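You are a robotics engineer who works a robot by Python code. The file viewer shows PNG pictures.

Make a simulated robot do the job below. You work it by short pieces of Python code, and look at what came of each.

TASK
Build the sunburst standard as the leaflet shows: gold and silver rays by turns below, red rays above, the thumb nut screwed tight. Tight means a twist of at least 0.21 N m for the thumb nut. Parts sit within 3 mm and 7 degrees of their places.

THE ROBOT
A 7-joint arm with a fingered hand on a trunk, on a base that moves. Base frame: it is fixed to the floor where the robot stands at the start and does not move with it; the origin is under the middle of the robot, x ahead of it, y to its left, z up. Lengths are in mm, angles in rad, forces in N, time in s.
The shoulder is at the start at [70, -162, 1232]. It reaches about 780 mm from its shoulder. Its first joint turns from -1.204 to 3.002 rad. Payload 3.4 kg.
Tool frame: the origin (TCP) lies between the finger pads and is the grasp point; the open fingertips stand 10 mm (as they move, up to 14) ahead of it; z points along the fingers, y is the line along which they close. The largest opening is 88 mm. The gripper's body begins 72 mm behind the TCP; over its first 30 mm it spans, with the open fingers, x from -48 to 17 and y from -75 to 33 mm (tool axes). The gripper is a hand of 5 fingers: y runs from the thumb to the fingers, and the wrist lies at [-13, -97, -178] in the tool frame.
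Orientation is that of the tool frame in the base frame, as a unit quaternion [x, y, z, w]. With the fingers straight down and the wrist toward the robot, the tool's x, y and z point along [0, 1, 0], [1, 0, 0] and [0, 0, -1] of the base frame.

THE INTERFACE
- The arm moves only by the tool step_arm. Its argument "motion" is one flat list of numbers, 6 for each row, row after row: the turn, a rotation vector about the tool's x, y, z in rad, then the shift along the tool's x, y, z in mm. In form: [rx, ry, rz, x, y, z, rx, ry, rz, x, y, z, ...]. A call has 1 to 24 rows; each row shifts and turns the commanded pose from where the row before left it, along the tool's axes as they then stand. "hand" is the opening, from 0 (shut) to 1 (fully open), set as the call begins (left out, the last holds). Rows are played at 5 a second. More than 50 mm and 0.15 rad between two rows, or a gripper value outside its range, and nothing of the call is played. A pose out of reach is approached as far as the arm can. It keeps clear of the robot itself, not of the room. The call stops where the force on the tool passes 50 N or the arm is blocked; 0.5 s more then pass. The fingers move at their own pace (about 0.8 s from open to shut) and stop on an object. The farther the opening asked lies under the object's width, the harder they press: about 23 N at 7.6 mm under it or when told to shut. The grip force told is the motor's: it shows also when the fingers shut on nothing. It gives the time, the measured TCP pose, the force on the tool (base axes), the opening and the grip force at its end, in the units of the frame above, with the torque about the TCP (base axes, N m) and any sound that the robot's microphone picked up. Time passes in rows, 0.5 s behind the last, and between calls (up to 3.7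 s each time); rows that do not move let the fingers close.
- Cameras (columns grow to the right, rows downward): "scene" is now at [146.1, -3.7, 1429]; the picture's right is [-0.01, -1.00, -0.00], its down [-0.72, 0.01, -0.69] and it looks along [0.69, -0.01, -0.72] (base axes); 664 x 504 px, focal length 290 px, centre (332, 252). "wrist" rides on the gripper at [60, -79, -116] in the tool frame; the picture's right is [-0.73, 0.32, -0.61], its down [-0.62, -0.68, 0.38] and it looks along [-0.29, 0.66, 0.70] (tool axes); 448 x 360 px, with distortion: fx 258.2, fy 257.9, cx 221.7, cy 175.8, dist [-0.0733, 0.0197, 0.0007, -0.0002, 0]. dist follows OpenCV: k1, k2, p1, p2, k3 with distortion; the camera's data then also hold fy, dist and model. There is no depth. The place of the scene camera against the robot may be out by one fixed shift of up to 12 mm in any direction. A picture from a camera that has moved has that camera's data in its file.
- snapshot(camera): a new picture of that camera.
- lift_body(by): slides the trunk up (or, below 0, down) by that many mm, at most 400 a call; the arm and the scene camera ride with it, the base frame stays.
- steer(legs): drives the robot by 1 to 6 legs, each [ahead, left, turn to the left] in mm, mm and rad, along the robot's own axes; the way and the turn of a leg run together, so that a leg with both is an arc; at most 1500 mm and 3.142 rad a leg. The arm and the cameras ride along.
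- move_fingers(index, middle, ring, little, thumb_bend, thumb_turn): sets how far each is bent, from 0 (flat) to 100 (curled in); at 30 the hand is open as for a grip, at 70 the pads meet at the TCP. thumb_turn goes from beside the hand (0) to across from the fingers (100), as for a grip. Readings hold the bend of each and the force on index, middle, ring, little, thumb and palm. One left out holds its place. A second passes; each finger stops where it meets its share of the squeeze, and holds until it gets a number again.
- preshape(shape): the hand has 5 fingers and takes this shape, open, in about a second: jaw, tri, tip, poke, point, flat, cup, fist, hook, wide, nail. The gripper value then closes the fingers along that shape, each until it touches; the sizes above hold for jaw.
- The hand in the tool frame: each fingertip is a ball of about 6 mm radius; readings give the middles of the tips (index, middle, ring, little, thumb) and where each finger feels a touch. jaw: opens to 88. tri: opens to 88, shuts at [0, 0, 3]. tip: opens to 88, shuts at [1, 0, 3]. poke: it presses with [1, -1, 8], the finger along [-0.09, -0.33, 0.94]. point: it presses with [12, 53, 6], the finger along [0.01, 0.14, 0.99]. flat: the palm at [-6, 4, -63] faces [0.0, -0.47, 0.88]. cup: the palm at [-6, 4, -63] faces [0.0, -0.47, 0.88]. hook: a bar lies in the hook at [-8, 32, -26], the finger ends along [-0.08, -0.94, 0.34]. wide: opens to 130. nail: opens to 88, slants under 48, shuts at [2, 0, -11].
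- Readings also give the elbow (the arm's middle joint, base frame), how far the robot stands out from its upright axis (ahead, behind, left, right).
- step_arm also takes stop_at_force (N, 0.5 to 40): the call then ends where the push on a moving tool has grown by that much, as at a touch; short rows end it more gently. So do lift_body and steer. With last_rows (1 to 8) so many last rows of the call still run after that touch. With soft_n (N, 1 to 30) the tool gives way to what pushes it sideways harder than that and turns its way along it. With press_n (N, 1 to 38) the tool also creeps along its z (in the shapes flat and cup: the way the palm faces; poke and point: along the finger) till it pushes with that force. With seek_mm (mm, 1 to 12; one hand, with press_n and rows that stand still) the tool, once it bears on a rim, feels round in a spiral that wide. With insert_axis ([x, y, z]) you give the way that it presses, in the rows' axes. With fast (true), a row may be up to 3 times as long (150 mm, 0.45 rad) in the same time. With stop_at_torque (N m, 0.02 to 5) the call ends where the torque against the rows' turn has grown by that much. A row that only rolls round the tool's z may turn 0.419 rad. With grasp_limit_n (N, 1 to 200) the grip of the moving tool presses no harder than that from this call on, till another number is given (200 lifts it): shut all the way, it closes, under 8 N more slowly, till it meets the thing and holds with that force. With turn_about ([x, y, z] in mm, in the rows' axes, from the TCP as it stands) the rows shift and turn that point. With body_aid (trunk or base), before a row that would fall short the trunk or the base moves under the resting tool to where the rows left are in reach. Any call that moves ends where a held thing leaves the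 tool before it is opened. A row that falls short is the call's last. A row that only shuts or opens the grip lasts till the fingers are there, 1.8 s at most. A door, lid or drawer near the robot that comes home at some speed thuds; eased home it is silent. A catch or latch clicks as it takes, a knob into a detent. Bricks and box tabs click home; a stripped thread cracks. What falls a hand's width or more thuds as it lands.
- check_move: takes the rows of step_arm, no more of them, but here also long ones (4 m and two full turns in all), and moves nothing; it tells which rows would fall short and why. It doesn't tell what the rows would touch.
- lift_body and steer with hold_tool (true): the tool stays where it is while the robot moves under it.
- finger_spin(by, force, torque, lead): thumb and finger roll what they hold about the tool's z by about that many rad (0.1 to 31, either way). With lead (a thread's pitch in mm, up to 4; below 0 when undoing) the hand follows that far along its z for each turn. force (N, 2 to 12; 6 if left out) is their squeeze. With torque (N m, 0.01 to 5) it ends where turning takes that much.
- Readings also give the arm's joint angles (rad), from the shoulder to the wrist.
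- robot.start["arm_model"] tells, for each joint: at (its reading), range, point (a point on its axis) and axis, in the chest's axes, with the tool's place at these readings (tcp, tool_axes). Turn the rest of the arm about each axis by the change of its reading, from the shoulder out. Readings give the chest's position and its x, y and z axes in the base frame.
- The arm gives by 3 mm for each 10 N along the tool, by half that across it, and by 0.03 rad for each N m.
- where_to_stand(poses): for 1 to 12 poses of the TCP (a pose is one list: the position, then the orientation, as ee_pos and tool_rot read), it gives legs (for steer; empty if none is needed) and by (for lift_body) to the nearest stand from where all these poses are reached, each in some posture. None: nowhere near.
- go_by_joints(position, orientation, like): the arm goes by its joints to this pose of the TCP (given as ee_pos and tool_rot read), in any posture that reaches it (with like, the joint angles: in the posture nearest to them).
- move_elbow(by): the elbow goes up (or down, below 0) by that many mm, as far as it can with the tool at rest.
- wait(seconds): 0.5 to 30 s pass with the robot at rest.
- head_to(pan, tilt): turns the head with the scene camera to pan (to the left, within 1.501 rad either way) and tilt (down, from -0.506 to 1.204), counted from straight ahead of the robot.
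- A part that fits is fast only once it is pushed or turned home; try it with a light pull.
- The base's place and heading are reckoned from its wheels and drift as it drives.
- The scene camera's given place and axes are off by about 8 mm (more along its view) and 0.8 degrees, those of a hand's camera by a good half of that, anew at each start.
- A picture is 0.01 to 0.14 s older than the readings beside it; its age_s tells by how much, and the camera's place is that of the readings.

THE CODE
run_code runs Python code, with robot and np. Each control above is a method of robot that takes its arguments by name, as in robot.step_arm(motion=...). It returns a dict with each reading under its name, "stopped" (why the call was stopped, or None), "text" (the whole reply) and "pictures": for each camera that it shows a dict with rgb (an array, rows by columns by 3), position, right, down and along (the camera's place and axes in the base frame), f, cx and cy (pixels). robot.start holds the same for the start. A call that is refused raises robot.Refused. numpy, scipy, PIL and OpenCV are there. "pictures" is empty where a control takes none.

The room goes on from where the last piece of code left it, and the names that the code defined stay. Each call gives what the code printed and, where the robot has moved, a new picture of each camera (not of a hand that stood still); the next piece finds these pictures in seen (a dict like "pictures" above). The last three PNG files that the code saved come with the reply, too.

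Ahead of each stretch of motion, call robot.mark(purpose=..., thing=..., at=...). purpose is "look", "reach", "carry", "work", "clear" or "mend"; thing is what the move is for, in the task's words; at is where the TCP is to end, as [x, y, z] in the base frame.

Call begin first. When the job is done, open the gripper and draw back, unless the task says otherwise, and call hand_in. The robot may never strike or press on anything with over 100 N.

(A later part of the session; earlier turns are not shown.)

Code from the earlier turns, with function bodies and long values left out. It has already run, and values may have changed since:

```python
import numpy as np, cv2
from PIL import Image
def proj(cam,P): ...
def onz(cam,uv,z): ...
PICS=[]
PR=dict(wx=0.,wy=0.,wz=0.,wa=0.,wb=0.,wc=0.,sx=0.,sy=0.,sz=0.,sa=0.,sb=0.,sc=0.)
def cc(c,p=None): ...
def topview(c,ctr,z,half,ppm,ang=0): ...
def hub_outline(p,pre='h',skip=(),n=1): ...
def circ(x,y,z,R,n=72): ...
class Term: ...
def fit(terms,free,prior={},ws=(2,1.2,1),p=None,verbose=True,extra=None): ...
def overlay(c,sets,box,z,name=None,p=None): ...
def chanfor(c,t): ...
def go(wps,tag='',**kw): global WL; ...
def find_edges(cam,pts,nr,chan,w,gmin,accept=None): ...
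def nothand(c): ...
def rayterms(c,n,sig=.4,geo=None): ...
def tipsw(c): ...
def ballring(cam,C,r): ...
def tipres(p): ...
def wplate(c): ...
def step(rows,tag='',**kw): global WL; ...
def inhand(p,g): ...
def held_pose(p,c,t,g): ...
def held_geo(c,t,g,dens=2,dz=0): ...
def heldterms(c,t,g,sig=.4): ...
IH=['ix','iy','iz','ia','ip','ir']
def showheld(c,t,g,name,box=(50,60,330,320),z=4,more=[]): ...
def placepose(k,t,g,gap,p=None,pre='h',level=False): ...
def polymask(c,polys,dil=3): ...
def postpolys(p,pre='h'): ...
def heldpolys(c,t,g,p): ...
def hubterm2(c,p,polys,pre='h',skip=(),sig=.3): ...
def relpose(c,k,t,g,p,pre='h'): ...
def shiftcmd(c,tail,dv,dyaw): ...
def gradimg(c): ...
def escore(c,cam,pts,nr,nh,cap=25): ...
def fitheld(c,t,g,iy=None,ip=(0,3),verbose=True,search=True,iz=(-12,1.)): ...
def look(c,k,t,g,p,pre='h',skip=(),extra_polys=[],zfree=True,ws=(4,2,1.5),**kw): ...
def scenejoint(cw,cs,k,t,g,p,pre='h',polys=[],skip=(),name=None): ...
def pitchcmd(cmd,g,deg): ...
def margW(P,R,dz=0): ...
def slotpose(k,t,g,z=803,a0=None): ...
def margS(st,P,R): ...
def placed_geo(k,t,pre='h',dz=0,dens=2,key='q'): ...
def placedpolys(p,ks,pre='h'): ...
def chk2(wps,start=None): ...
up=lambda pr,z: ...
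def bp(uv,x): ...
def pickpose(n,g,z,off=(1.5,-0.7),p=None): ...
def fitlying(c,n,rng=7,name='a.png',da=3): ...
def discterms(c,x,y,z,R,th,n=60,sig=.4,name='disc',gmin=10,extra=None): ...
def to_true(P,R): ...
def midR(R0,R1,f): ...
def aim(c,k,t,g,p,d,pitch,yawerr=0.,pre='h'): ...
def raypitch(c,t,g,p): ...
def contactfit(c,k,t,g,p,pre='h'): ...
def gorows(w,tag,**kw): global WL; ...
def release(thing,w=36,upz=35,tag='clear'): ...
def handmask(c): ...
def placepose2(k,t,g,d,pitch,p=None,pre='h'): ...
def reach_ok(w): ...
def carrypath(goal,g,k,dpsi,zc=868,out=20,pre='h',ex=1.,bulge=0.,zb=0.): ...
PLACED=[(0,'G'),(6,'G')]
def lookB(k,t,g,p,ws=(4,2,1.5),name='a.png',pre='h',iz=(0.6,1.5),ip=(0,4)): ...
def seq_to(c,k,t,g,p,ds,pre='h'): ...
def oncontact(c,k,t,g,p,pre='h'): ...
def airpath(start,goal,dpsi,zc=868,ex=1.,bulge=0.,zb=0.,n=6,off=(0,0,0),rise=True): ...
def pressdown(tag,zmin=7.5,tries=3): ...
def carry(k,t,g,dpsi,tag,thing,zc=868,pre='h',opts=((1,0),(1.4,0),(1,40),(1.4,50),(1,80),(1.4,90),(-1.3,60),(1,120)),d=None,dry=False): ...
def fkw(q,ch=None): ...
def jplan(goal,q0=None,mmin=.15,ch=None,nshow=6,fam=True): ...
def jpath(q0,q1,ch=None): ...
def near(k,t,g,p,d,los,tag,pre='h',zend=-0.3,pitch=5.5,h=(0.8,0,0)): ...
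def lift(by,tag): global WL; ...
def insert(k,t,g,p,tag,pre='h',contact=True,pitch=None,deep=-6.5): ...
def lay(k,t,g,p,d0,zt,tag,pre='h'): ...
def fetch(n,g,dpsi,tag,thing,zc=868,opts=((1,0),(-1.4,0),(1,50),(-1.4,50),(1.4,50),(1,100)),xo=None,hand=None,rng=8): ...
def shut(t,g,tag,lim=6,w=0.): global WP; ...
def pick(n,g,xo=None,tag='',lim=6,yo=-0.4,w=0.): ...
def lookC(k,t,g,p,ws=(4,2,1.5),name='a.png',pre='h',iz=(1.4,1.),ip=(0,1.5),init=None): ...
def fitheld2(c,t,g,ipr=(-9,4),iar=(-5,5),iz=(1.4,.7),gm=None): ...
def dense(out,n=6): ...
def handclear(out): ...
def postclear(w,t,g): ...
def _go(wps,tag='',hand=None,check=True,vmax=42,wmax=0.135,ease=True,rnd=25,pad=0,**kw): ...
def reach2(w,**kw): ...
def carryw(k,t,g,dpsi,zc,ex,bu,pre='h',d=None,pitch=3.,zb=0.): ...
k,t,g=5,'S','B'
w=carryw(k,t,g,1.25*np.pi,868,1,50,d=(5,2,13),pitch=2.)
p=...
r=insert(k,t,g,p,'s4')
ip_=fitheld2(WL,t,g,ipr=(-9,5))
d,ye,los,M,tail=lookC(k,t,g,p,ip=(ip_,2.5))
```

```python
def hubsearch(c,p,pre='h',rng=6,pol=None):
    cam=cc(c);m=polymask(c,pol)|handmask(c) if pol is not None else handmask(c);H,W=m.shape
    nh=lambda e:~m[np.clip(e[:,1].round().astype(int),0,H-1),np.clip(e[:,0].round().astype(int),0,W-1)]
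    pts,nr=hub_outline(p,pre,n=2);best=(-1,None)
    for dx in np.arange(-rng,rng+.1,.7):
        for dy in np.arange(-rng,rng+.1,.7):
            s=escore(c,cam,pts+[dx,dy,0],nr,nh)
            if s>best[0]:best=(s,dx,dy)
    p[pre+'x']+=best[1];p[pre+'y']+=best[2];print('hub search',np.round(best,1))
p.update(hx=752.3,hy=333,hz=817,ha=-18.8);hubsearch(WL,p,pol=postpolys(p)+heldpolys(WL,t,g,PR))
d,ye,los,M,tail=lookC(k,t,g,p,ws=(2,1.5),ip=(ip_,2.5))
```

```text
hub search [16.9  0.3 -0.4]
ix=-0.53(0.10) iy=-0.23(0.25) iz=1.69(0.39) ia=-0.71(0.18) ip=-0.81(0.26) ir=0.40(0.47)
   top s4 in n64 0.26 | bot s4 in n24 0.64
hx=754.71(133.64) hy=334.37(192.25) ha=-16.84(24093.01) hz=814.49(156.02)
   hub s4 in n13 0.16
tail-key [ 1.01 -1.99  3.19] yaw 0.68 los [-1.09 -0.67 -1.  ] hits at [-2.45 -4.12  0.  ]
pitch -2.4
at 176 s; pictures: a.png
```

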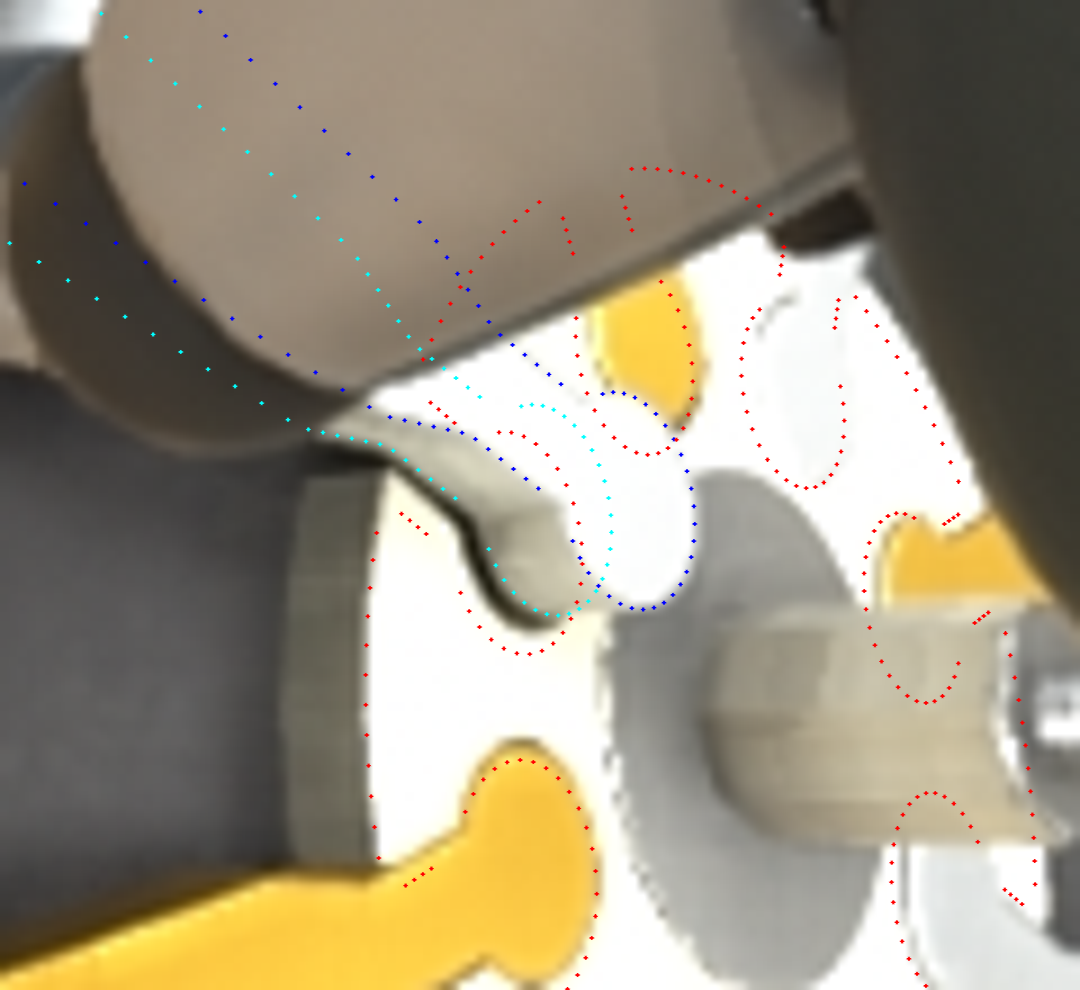

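```python
def hubterm3(c,p,polys,pre='h',sig=.3,ch=2):
    m=polymask(c,polys)|(handmask(c) if c['cam']=='wrist' else False);H,W=m.shape
    free=lambda e:~m[np.clip(e[:,1].round().astype(int),0,H-1),np.clip(e[:,0].round().astype(int),0,W-1)]
    return Term(c,lambda p,cam:hub_outline(p,pre,(),2),c['rgb'][:,:,ch].astype(float),12,lambda i,o,e:(i.min(1)>130)&free(e),sig=sig,name='hub')
def lookD(k,t,g,p,pre='h',ws=(3,2,1.5),name='a.png',ipr=(-9,6),a0=None,z0=None,search=0,iar=(-5,5)):
    ip_=fitheld2(WL,t,g,ipr=ipr,iar=iar);fitheld(WL,t,g,search=False,iz=(1.4,1.),ip=(ip_,2.5))
    for kk in IH:p[kk]=PR[kk]
    pol=postpolys(p)+heldpolys(WL,t,g,p)
    if search:hubsearch(WL,p,pre,search,pol)
    fit([hubterm3(WL,p,pol,pre)],[pre+x for x in 'xyaz'],{pre+'a':(p[pre+'a'] if a0 is None else a0,.5),pre+'z':(p[pre+'z'] if z0 is None else z0,1.5)},p=p,ws=ws)
    d,ye,los,M,tail=relpose(WL,k,t,g,p,pre);print('tail-key',d,'yaw %.2f'%np.degrees(ye),'hits at',d+los*d[2],'pitch %.1f'%raypitch(WL,t,g,p))
    u,v=proj(cc(WL),tail)[0].astype(int);u=min(max(u,60),388);v=min(max(v,55),305)
    showheld(WL,t,g,name,(u-60,v-55,u+60,v+55),9,[(hub_outline(p,pre,n=2)[0],(255,0,0))]);return d,ye,los,M,tail
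p.update(hx=752.6,hy=332.6,hz=817,ha=-18.8)
d,ye,los,M,tail=lookD(k,t,g,p)
```

```text
[(17.9, -1.0, -0.8, -0.5), (17.8, -0.5, -1.5, -0.5), (17.6, 0.0, -1.5, -0.5), (17.4, -0.5, -0.8, -0.5), (17.3, -1.5, 0.0, -0.5), (17.2, -1.0, 0.0, -0.5)]
ix=-0.53(0.10) iy=-0.22(0.25) iz=1.70(0.39) ia=-0.71(0.18) ip=-0.80(0.26) ir=0.39(0.47)
   top s4 in n64 0.27 | bot s4 in n24 0.65
hx=752.69(0.17) hy=332.51(0.21) ha=-18.73(0.06) hz=817.02(0.21)
   hub s4 in n120 0.19
tail-key [-1.58 -1.71  0.65] yaw 2.56 hits at [-2.27 -2.17  0.  ] pitch -2.4
at 176 s; pictures: a.png
```

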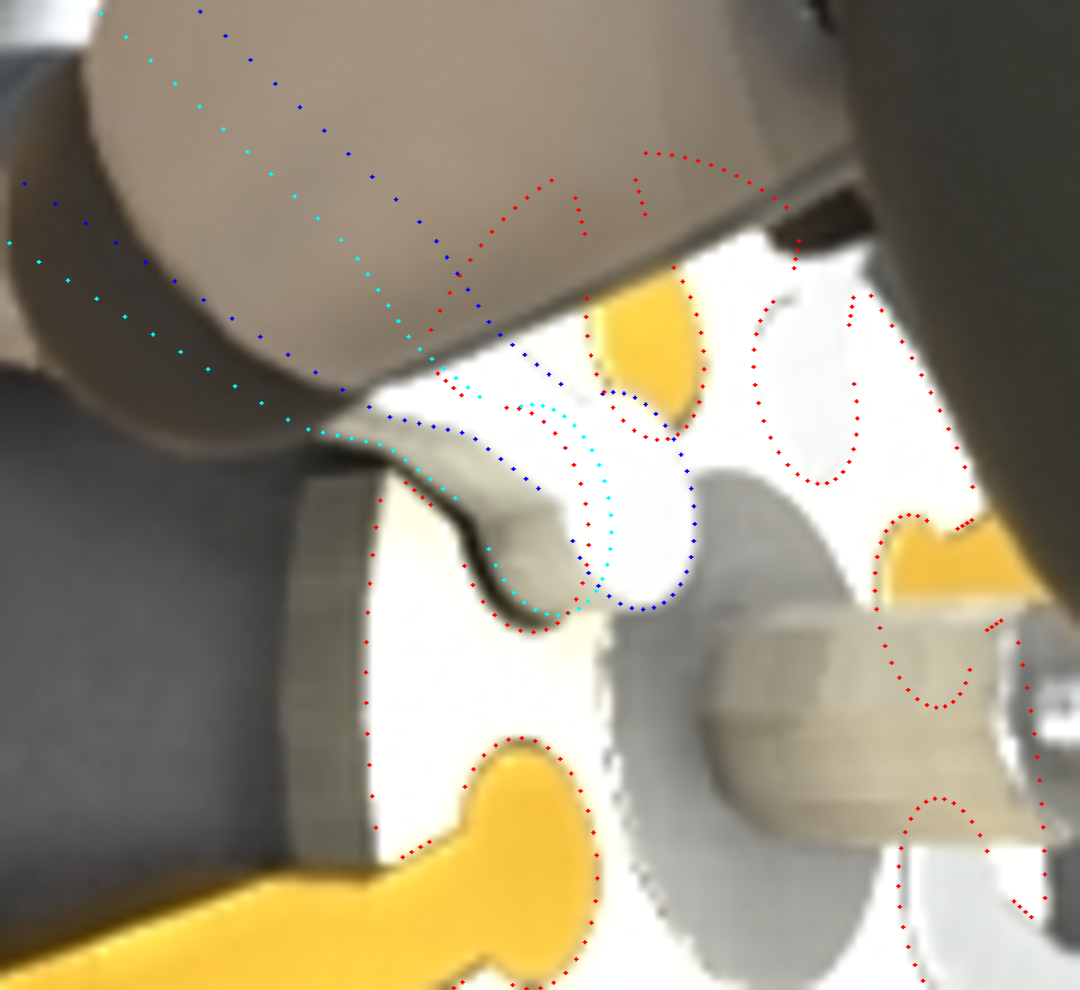

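```python
ds=[[-1.2,-1.3,.4,.3],[-.7,-.7,0,2.5],[-.1,-.1,-.6,3.5],[.5,.5,-1.3,3.5],[.7,.8,-2.3,3.5],[.4,.4,-4,3.2]]
r=gorows(seq_to(WL,k,t,g,p,ds),'s4 in2')
d,ye,los,M,tail=lookD(k,t,g,p,search=3,a0=-18.8)
```

```text
t 177.3 stop None pos [656.4, 288.0, 826.5] psi_b 132.1 F [0.4, 1.0, 0.3] M [0.04, -0.01, 0.0] w 17.3 ff 6.4 fingers [5.3, 0.0, 0.1, 0.0, 5.3, 0.0] 
  q [0.771, 1.079, -1.332, 1.906, 1.58, -0.761, -0.817] chest z 1216.0 
  true [657.75 287.13 826.42] tips [0.1, 15.0, 3.9] [0.0, -14.5, 1.9]
  err [-2.43 -1.83  4.31]
[(14.9, 0.5, 0.8, -0.5), (14.9, 0.0, 1.5, 0.3), (14.9, 0.0, 0.8, -0.5), (14.8, -0.5, 1.5, -0.5), (14.5, 0.0, 1.5, -0.5), (14.4, -1.5, 2.2, -0.5)]
ix=-0.64(0.12) iy=-0.11(0.24) iz=2.13(0.41) ia=-0.39(0.18) ip=1.77(0.28) ir=0.83(0.51)
   top s4 in2 n55 0.29 | bot s4 in2 n23 0.50
hub search [16.2 -0.9  0.5]
hx=752.80(0.16) hy=333.56(0.19) ha=-18.79(0.08) hz=815.51(0.21)
   hub s4 in2 n103 0.25
tail-key [ 0.43 -0.52 -0.66] yaw 0.27 hits at [ 1.03 -0.12  0.  ] pitch 0.9
at 177 s; pictures: scene, wrist, a.png
```

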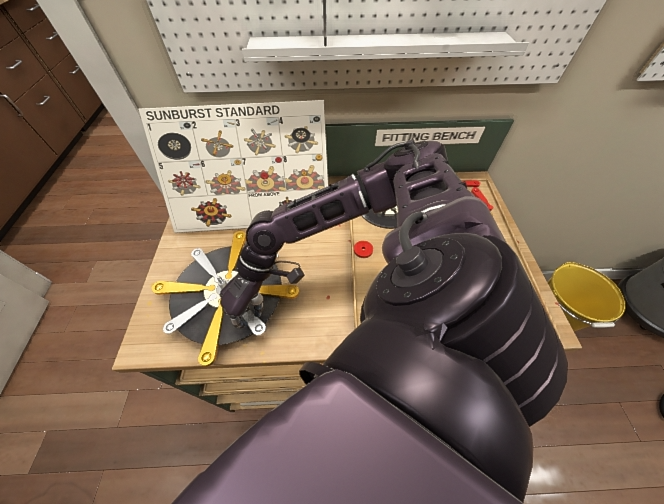

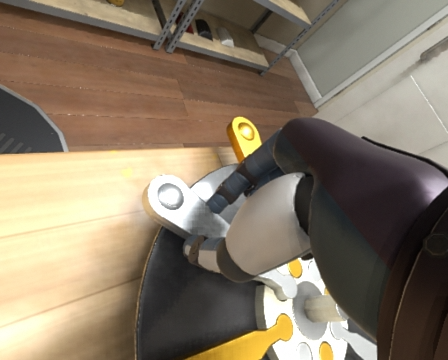

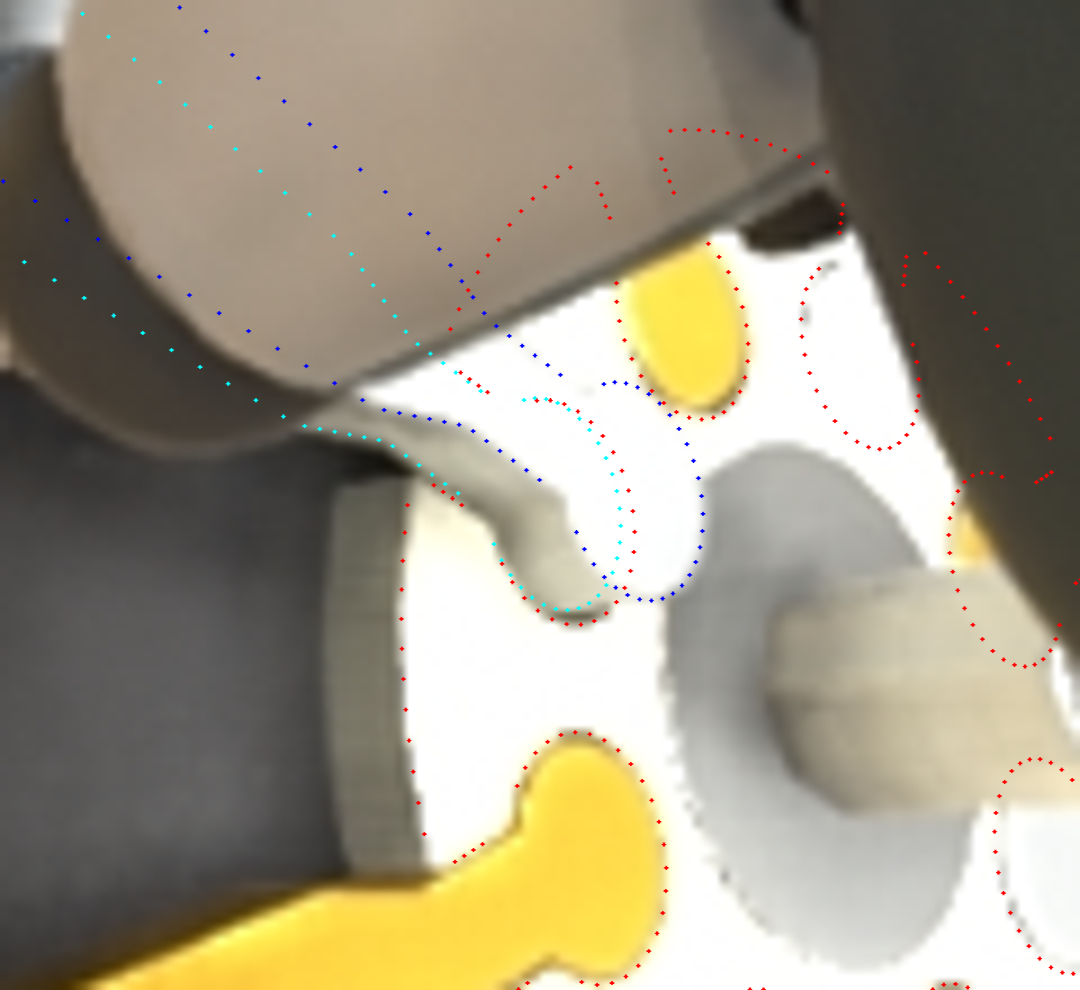

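```python
q=oncontact(WL,k,t,g,p)
ds=[[.55,0,-.2,2],[.1,.1,-.7,3],[-.2,.1,-1.5,3],[-.1,0,-3.2,3],[0,0,-5.2,2.8]]
r=gorows(seq_to(WL,k,t,g,q,ds),'s4 in3')
d,ye,los,M,tail=lookD(k,t,g,p,search=3,a0=-18.8,ipr=(-5,9))
```

```text
on contact [ 1.11 -0.07  0.08]
t 178.6 stop None pos [658.5, 289.4, 824.3] psi_b 131.8 F [-0.5, -0.6, -0.5] M [-0.02, -0.01, -0.01] w 17.4 ff 6.2 fingers [5.2, 0.0, 0.1, 0.0, 5.3, 0.0] 
  q [0.773, 1.061, -1.326, 1.869, 1.623, -0.782, -0.841] chest z 1216.0 
  true [660.21 288.14 823.87] tips [0.1, 15.0, 3.9] [0.0, -14.5, 1.9]
  err [-1.21 -1.74  4.64]
[(13.7, 0.0, 3.2, -0.6), (13.4, 5.0, -5.0, 0.2), (13.3, 1.0, 3.2, -0.6), (13.3, -0.5, 4.0, -0.6), (13.3, 1.5, 2.5, -0.6), (13.3, 4.5, -5.0, 0.2)]
ix=-0.46(0.10) iy=-0.18(0.25) iz=0.15(0.42) ia=0.82(0.22) ip=2.01(0.29) ir=1.23(0.61)
   top s4 in3 n37 0.33 | bot s4 in3 n23 0.47
hub search [17.9  1.2  0.5]
hx=753.93(0.14) hy=333.55(0.17) ha=-18.91(0.07) hz=816.13(0.18)
   hub s4 in3 n112 0.19
tail-key [-0.85 -1.85 -3.77] yaw 1.30 hits at [2.45 0.44 0.  ] pitch 2.4
at 179 s; pictures: scene, wrist, a.png
```

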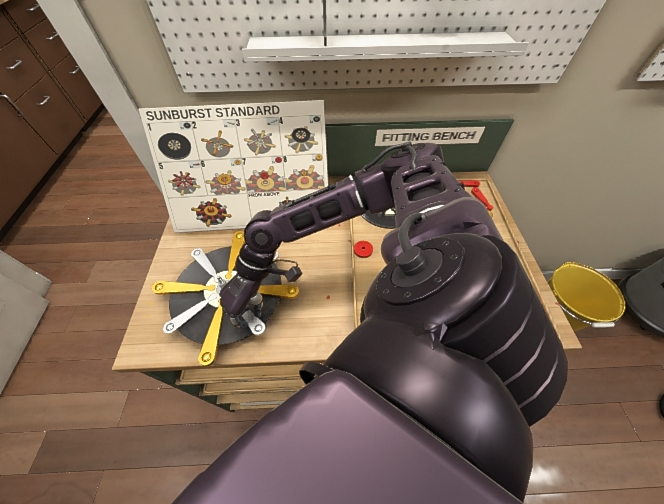

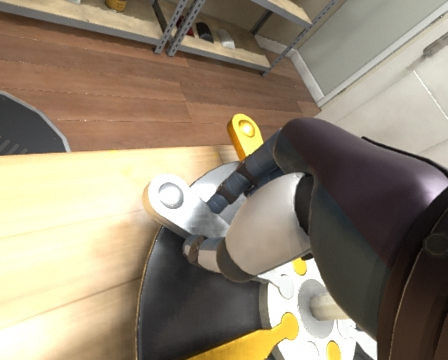

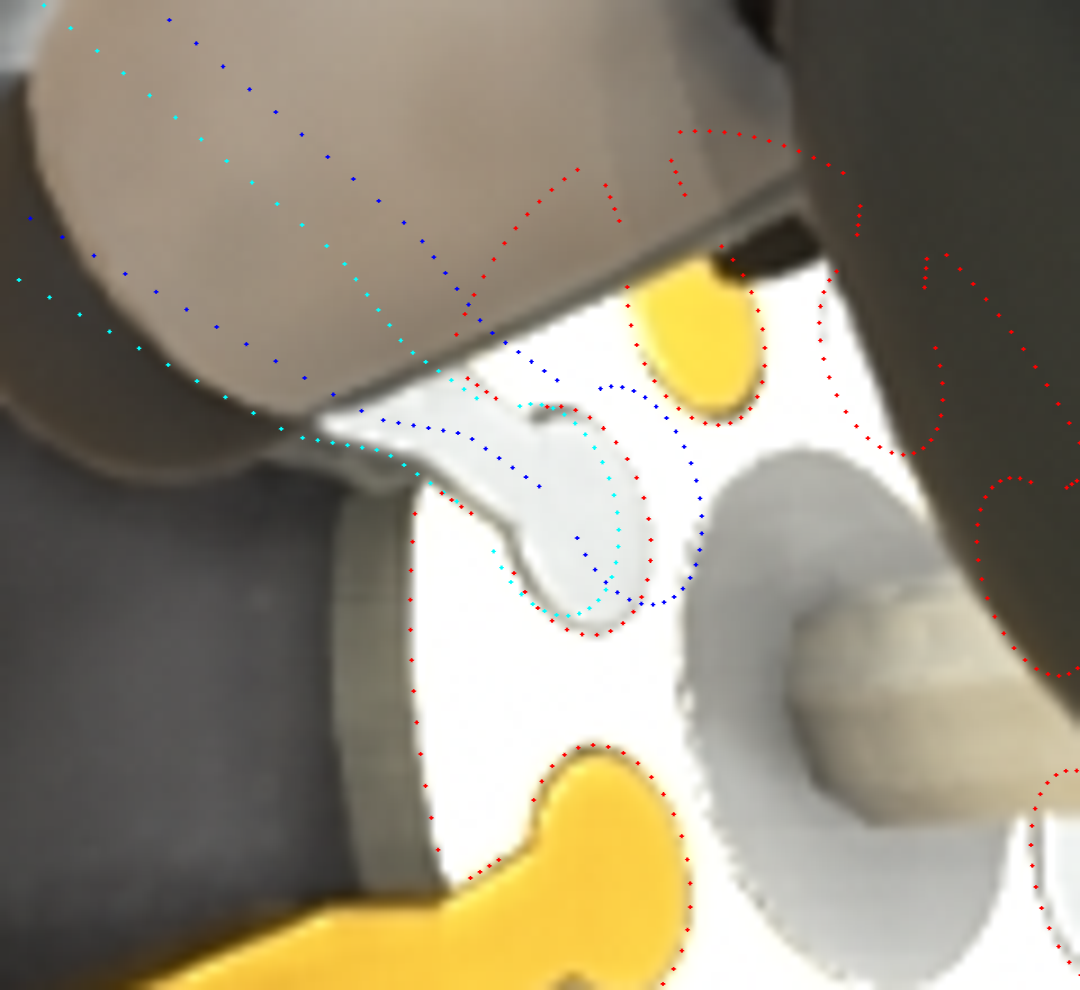

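```python
PR.update(ix=-.5,iy=-.2,iz=1.5,ia=0,ip=-1.5,ir=.5);fitheld(WL,t,g,search=False,iz=(1.6,.5),ip=(-1.5,2))
for kk in IH:p[kk]=PR[kk]
d=relpose(WL,k,t,g,p)[0];print(d,raypitch(WL,t,g,p))
d0=d.copy();d0[0]+=.3
r=lay(k,t,g,p,d0,2.4,'s4 lay')
Image.fromarray(overlay(WL,[],(120,150,360,360),4)).save('b.png')
print(r['contact_force'])
```

```text
ix=-0.48(0.10) iy=-0.29(0.19) iz=1.75(0.32) ia=-0.58(0.15) ip=0.14(0.22) ir=0.62(0.51)
   top s4 in3 n63 0.36 | bot s4 in3 n18 0.40
[-0.35 -0.05 -7.78] 4.310959594605258
t 179.7 stop None pos [656.9, 287.7, 818.2] psi_b 131.9 F [0.3, -0.1, 1.4] M [0.03, 0.01, -0.02] w 17.4 ff 5.9 fingers [6.0, 0.0, 0.0, 0.0, 5.3, 0.1] 
  q [0.745, 1.08, -1.339, 1.918, 1.506, -0.707, -0.798] chest z 1216.0 
  true [658.27 287.49 818.48] tips [0.1, 15.0, 3.9] [0.0, -14.5, 1.9]
  err [-2.07 -1.74  4.59]
[[0.0, 11.4, 4.2], None, None, None, [0.8, -11.2, 2.0]]
[0.3, -0.1, 1.4]
at 180 s; pictures: scene, wrist, b.png
```

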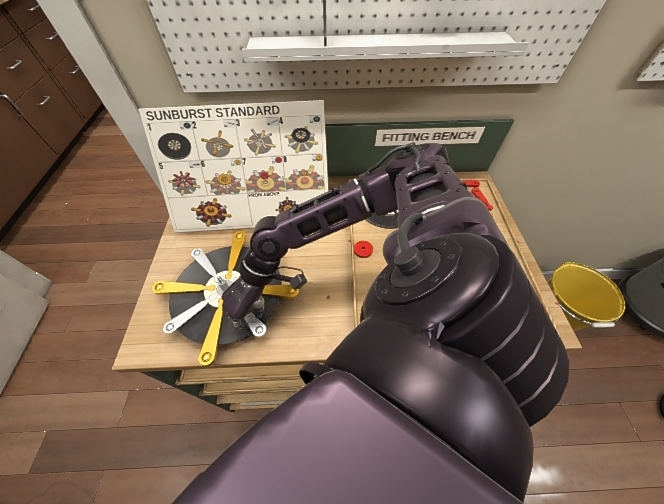

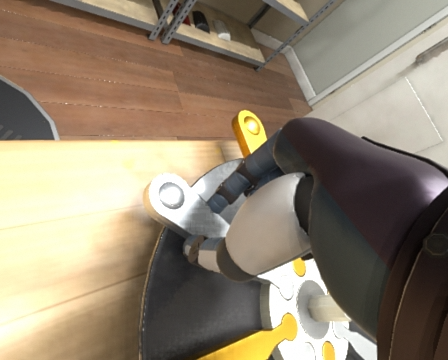

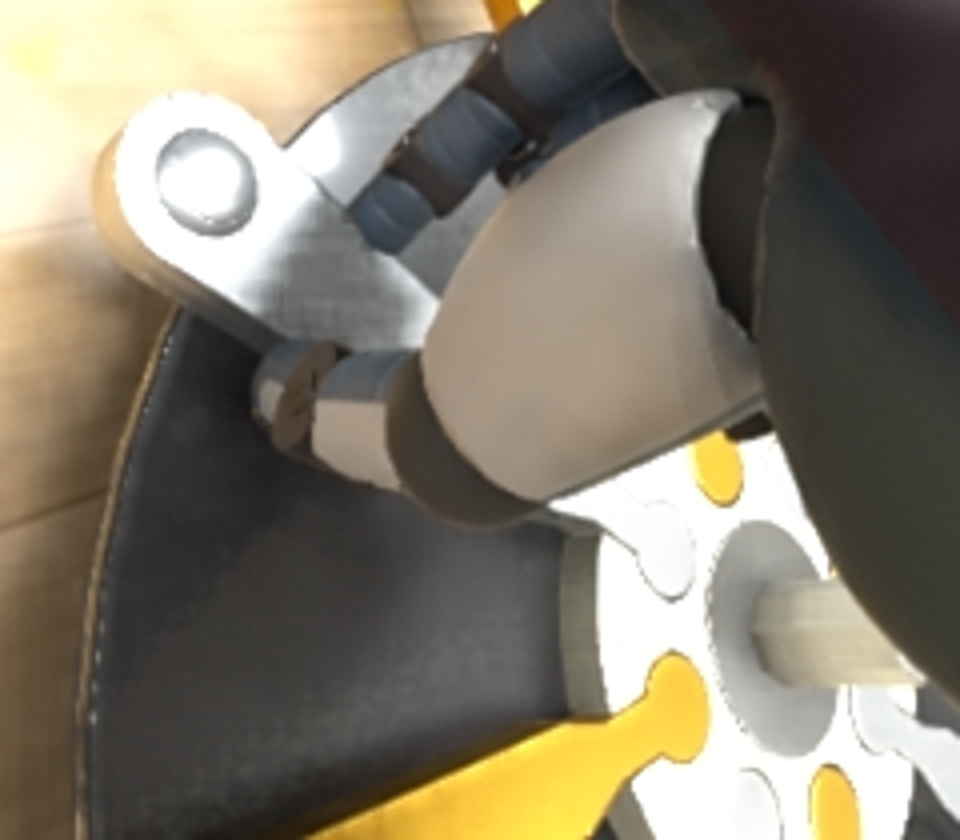

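```python
r=release('silver ray',w=31,upz=38,tag='s4 clear');PLACED.append((5,'S'))
# which stored wrist pictures show the upper disc?
for i,c in enumerate(PICS):
    cam=cc(c);Pd=np.array([897,-140,800.]);v=Pd-cam['position'];dep=v@cam['along']
    if dep>0:
        uv=proj(cam,Pd)[0];H,W=c['rgb'].shape[:2]
        if 0<uv[0]<W and 0<uv[1]<H and (c['cam']=='scene' or not handmask(c)[int(uv[1]),int(uv[0])]) and np.linalg.norm(v)<(450 if c['cam']=='wrist' else 1e4):print(i,c['cam'],c['tag'],uv.round(),round(np.linalg.norm(v)))
```

```text
t 182.5 stop None pos [658.3, 288.6, 856.3] psi_b 131.9 F [-0.1, 0.5, -0.1] M [0.0, -0.03, -0.01] w 30.9 ff 0.0 fingers [0.1, 0.0, 0.1, 0.0, 0.0, 0.0] 
  q [0.799, 1.127, -1.302, 2.005, 1.522, -0.775, -0.731] chest z 1216.0 
  true [659.72 287.67 856.37] tips [0.1, 22.4, 4.2] [0.0, -21.6, 2.5]
  err [-0.63 -1.56  4.48]
0 scene start [373. 214.] 989
2 scene drive1 [598. 342.] 912
4 scene drive2 [392. 207.] 859
6 scene nail [387. 229.] 932
9 scene g1 hover1 [386. 229.] 932
18 scene g1 near [387. 229.] 931
21 scene g1 near2 [387. 229.] 931
59 wrist s1 high [251. 307.] 352
at 183 s; pictures: scene, wrist
```

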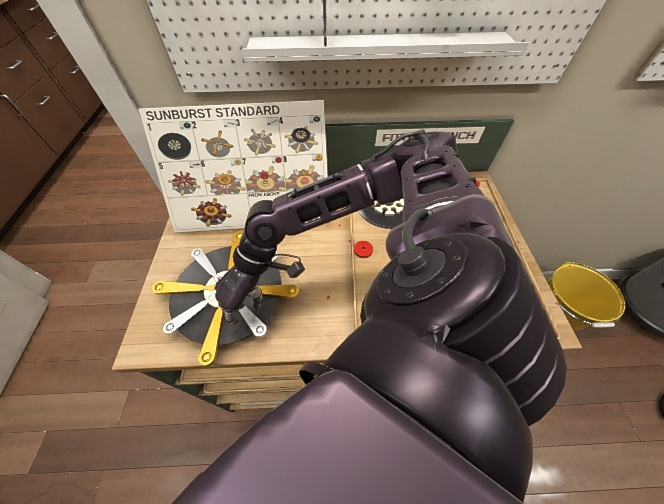

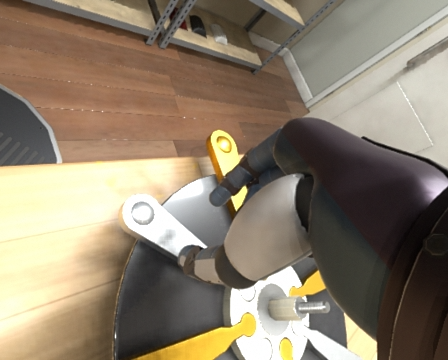

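```python
def big(c,ctr,half,z):
    u,v=proj(cc(c),ctr)[0].astype(int);H,W=c['rgb'].shape[:2];x0=max(0,u-half);y0=max(0,v-half)
    return Image.fromarray(c['rgb'][y0:min(H,v+half),x0:min(W,u+half)]).resize(((min(W,u+half)-x0)*z,(min(H,v+half)-y0)*z),Image.BICUBIC)
big(PICS[59],[897,-140,800],90,6).save('a.png')
big(PICS[4],[897,-140,800],45,12).save('b.png')
for i,c in enumerate(PICS):
    if c['cam']!='wrist':continue
    cam=cc(c);n=0;hm=handmask(c)
    for Pd in circ(897,-140,795,80,16)[0]:
        v=Pd-cam['position']
        if v@cam['along']>0:
            uv=proj(cam,Pd)[0]
            if 0<uv[0]<448 and 0<uv[1]<360 and not hm[int(uv[1]),int(uv[0])]:n+=1
    if n>1:print(i,c['tag'],n,round(np.linalg.norm(v)),end=' | ')
```

```text
1 start 16 774 | 3 drive1 7 579 | 29 g2 down 2 314 | 30 g2 press 2 314 | 31 g2 press2 2 311 | 32 g2 shut 2 311 | 39 g3 hover 3 234 | 40 g3 down 3 221 | 41 g3 press 3 222 | 42 g3 shut 3 221 | 43 g3 lift 3 241 | 59 s1 high 6 408 | 60 s1 hover 2 346 | 61 s1 down 2 338 | 62 s1 press 2 337 | 63 s1 shut 2 337 |
at 183 s; pictures: a.png, b.png
```

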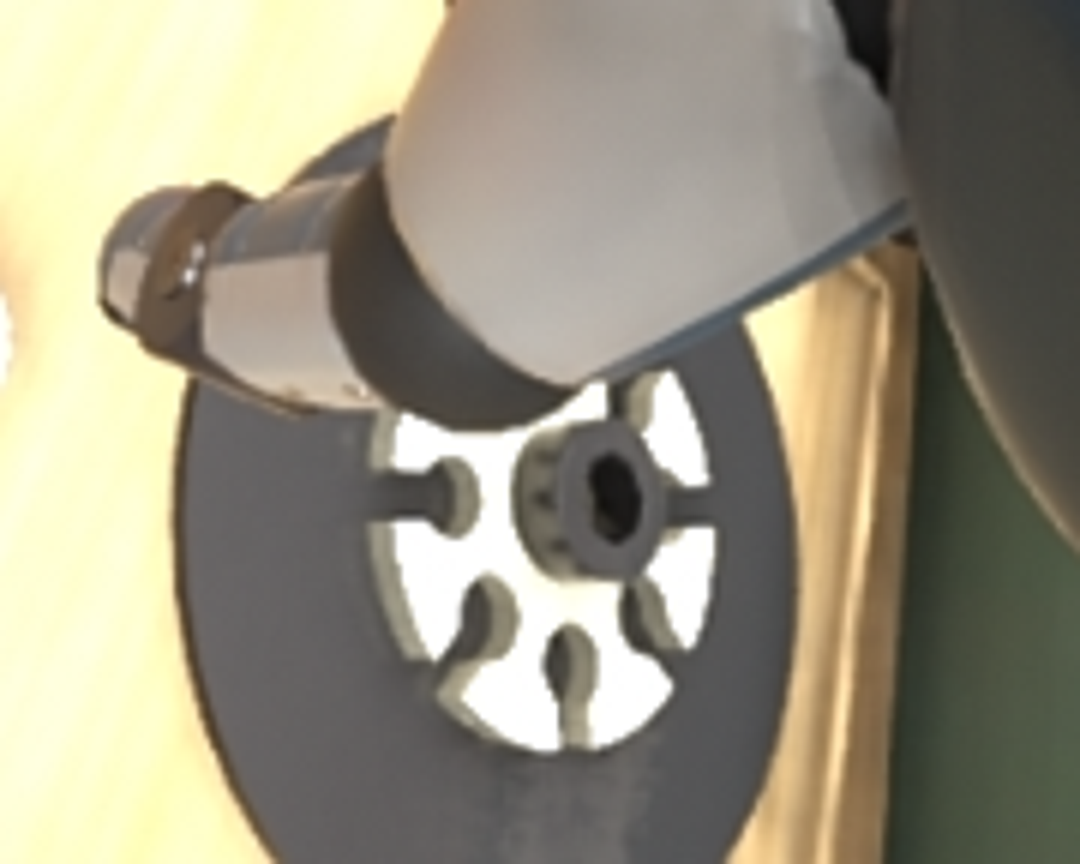

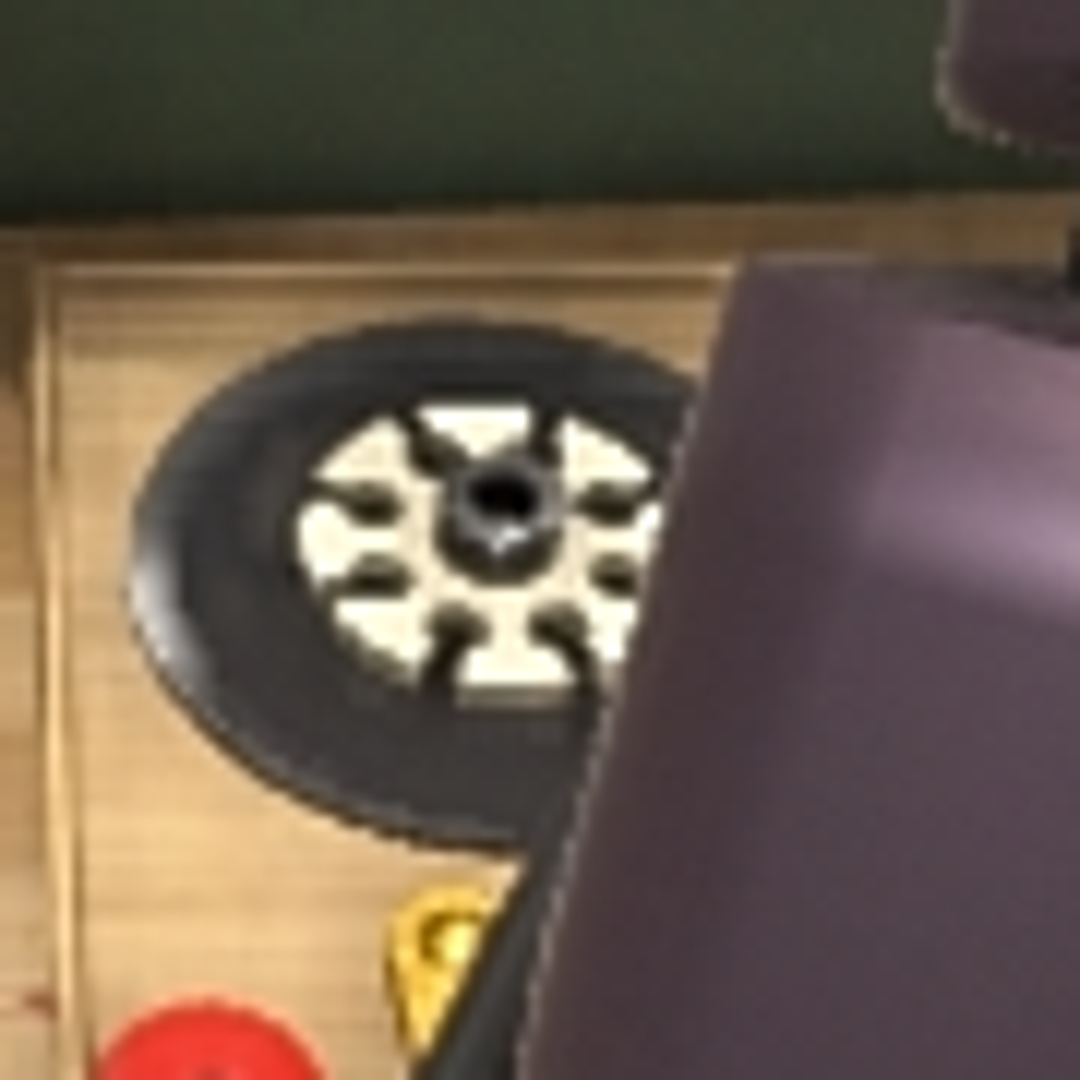

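```python
c=PICS[59];cam=cc(c);U=dict(PR);U.update(ux=897,uy=-140,uz=798,ua=0)
u0,v0=proj(cam,[897,-140,800])[0].astype(int);o=np.array([u0-90,v0-90])
px=lambda x,y:o+(np.array([x,y])+.5)/6-.5
for nm,(x,y) in dict(kL=(452,497),kB=(568,665),kBL=(492,615),top=(612,497)).items():print(nm,onz(cam,px(x,y),798).round(1),onz(cam,px(x,y),815).round(1))
best=(-1,None);nh=nothand(c)
for a in np.arange(0,45,2.):
    U.update(ux=0,uy=0,ua=a);pts,nr=hub_outline(U,'u',n=1)
    for x in np.arange(875,915,1.5):
        for y in np.arange(-160,-120,1.5):
            s=escore(c,cam,pts+[x,y,0],nr,nh,cap=60)
            if s>best[0]:best=(s,x,y,a)
print(best);U.update(ux=best[1],uy=best[2],ua=best[3])
fit([hubterm3(c,U,[np.vstack([circ(U['ux'],U['uy'],798,17,16)[0],circ(U['ux'],U['uy'],817,17,16)[0]])],'u')],['ux','uy','ua','uz'],p=U,ws=(2,1.5,1.2))
overlay(c,[(hub_outline(U,'u',n=2)[0],(255,0,0))],(u0-40,v0-45,u0+50,v0+45),12,'a.png')
```

```text
kL [ 872.6 -133.3  798. ] [ 858.2 -135.9  815. ]
kB [ 905.  -161.2  798. ] [ 888.5 -161.9  815. ]
kBL [ 884.1 -153.7  798. ] [ 869.  -154.9  815. ]
top [ 917.7 -127.9  798. ] [ 900.4 -130.8  815. ]
(np.float64(48.06887875809174), np.float64(903.5), np.float64(-130.0), np.float64(4.0))
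ux=900.64(0.49) uy=-130.82(0.06) ua=5.36(0.15) uz=800.75(0.50)
   hub s1 high n170 0.33
at 183 s; pictures: a.png
```

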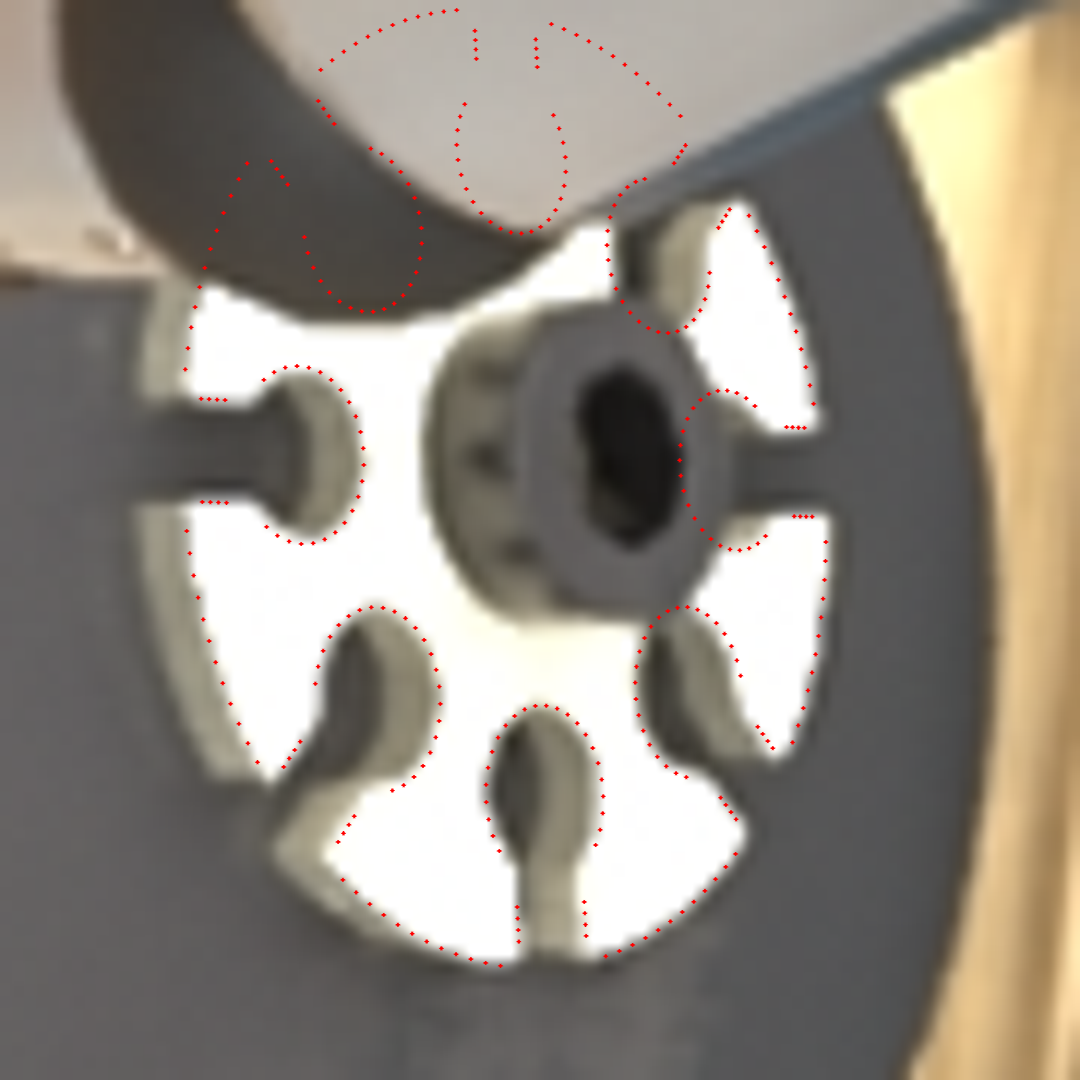

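```python
o2=np.array([u0-40,v0-45]);px=lambda x,y:o2+(np.array([x,y])+.5)/12-.5
C=np.array([U['ux'],U['uy']])
print('base',[round(float(np.linalg.norm(onz(cam,px(*q),U['uz'])[:2]-C)),1) for q in ((423,440),(450,570),(460,340),(520,620))])
for z in (812,814,816,818,820):
    print(z,'top',[round(float(np.linalg.norm(onz(cam,px(*q),z)[:2]-C)),1) for q in ((515,450),(737,470),(620,300),(630,620))],'bore',[round(float(np.linalg.norm(onz(cam,px(*q),z)[:2]-C)),1) for q in ((577,410),(620,364),(655,385),(680,450),(675,515),(632,549),(590,520))])
print('disc',[round(float(np.linalg.norm(onz(cam,o+(np.array(q)+.5)/6-.5,U['uz']-8.3)[:2]-C)),1) for q in ((180,500),(798,560),(280,862),(390,120),(745,320))])
def octa(x,y,z,R,a0):
    t=np.radians(a0+45*np.arange(9));V=np.c_[x+R*np.cos(t),y+R*np.sin(t),np.full(9,z)]
    return np.vstack([V[i]+(V[i+1]-V[i])*f for i in range(8) for f in np.arange(4)/4]),V[:8]
tv=topview(c,C,815.5,22,22);Image.fromarray(np.array(tv)).save('a.png')
pc=[x for x in PICS if x['tag']=='s3 clear'][-1]
big(pc,[751,333,840],50,10).save('b.png');big(WL,[751,333,840],50,10).save('c.png')
```

```text
base [14.8, 15.6, 14.6, 15.1]
812 top [12.7, 19.6, 15.7, 15.3] bore [5.6, 9.4, 10.7, 11.1, 11.0, 9.1, 6.6]
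814 top [14.6, 17.4, 15.0, 15.2] bore [7.0, 8.8, 9.1, 9.0, 9.3, 8.8, 7.7]
816 top [16.5, 15.2, 14.7, 15.4] bore [8.6, 8.6, 7.7, 6.8, 7.8, 8.9, 9.2]
818 top [18.5, 13.0, 14.6, 15.8] bore [10.4, 8.8, 6.7, 4.7, 6.6, 9.4, 10.8]
820 top [20.4, 10.8, 14.9, 16.5] bore [12.2, 9.6, 6.2, 2.5, 5.9, 10.4, 12.6]
disc [87.9, 86.2, 87.9, 85.8, 87.0]
at 183 s; pictures: a.png, b.png, c.png
```

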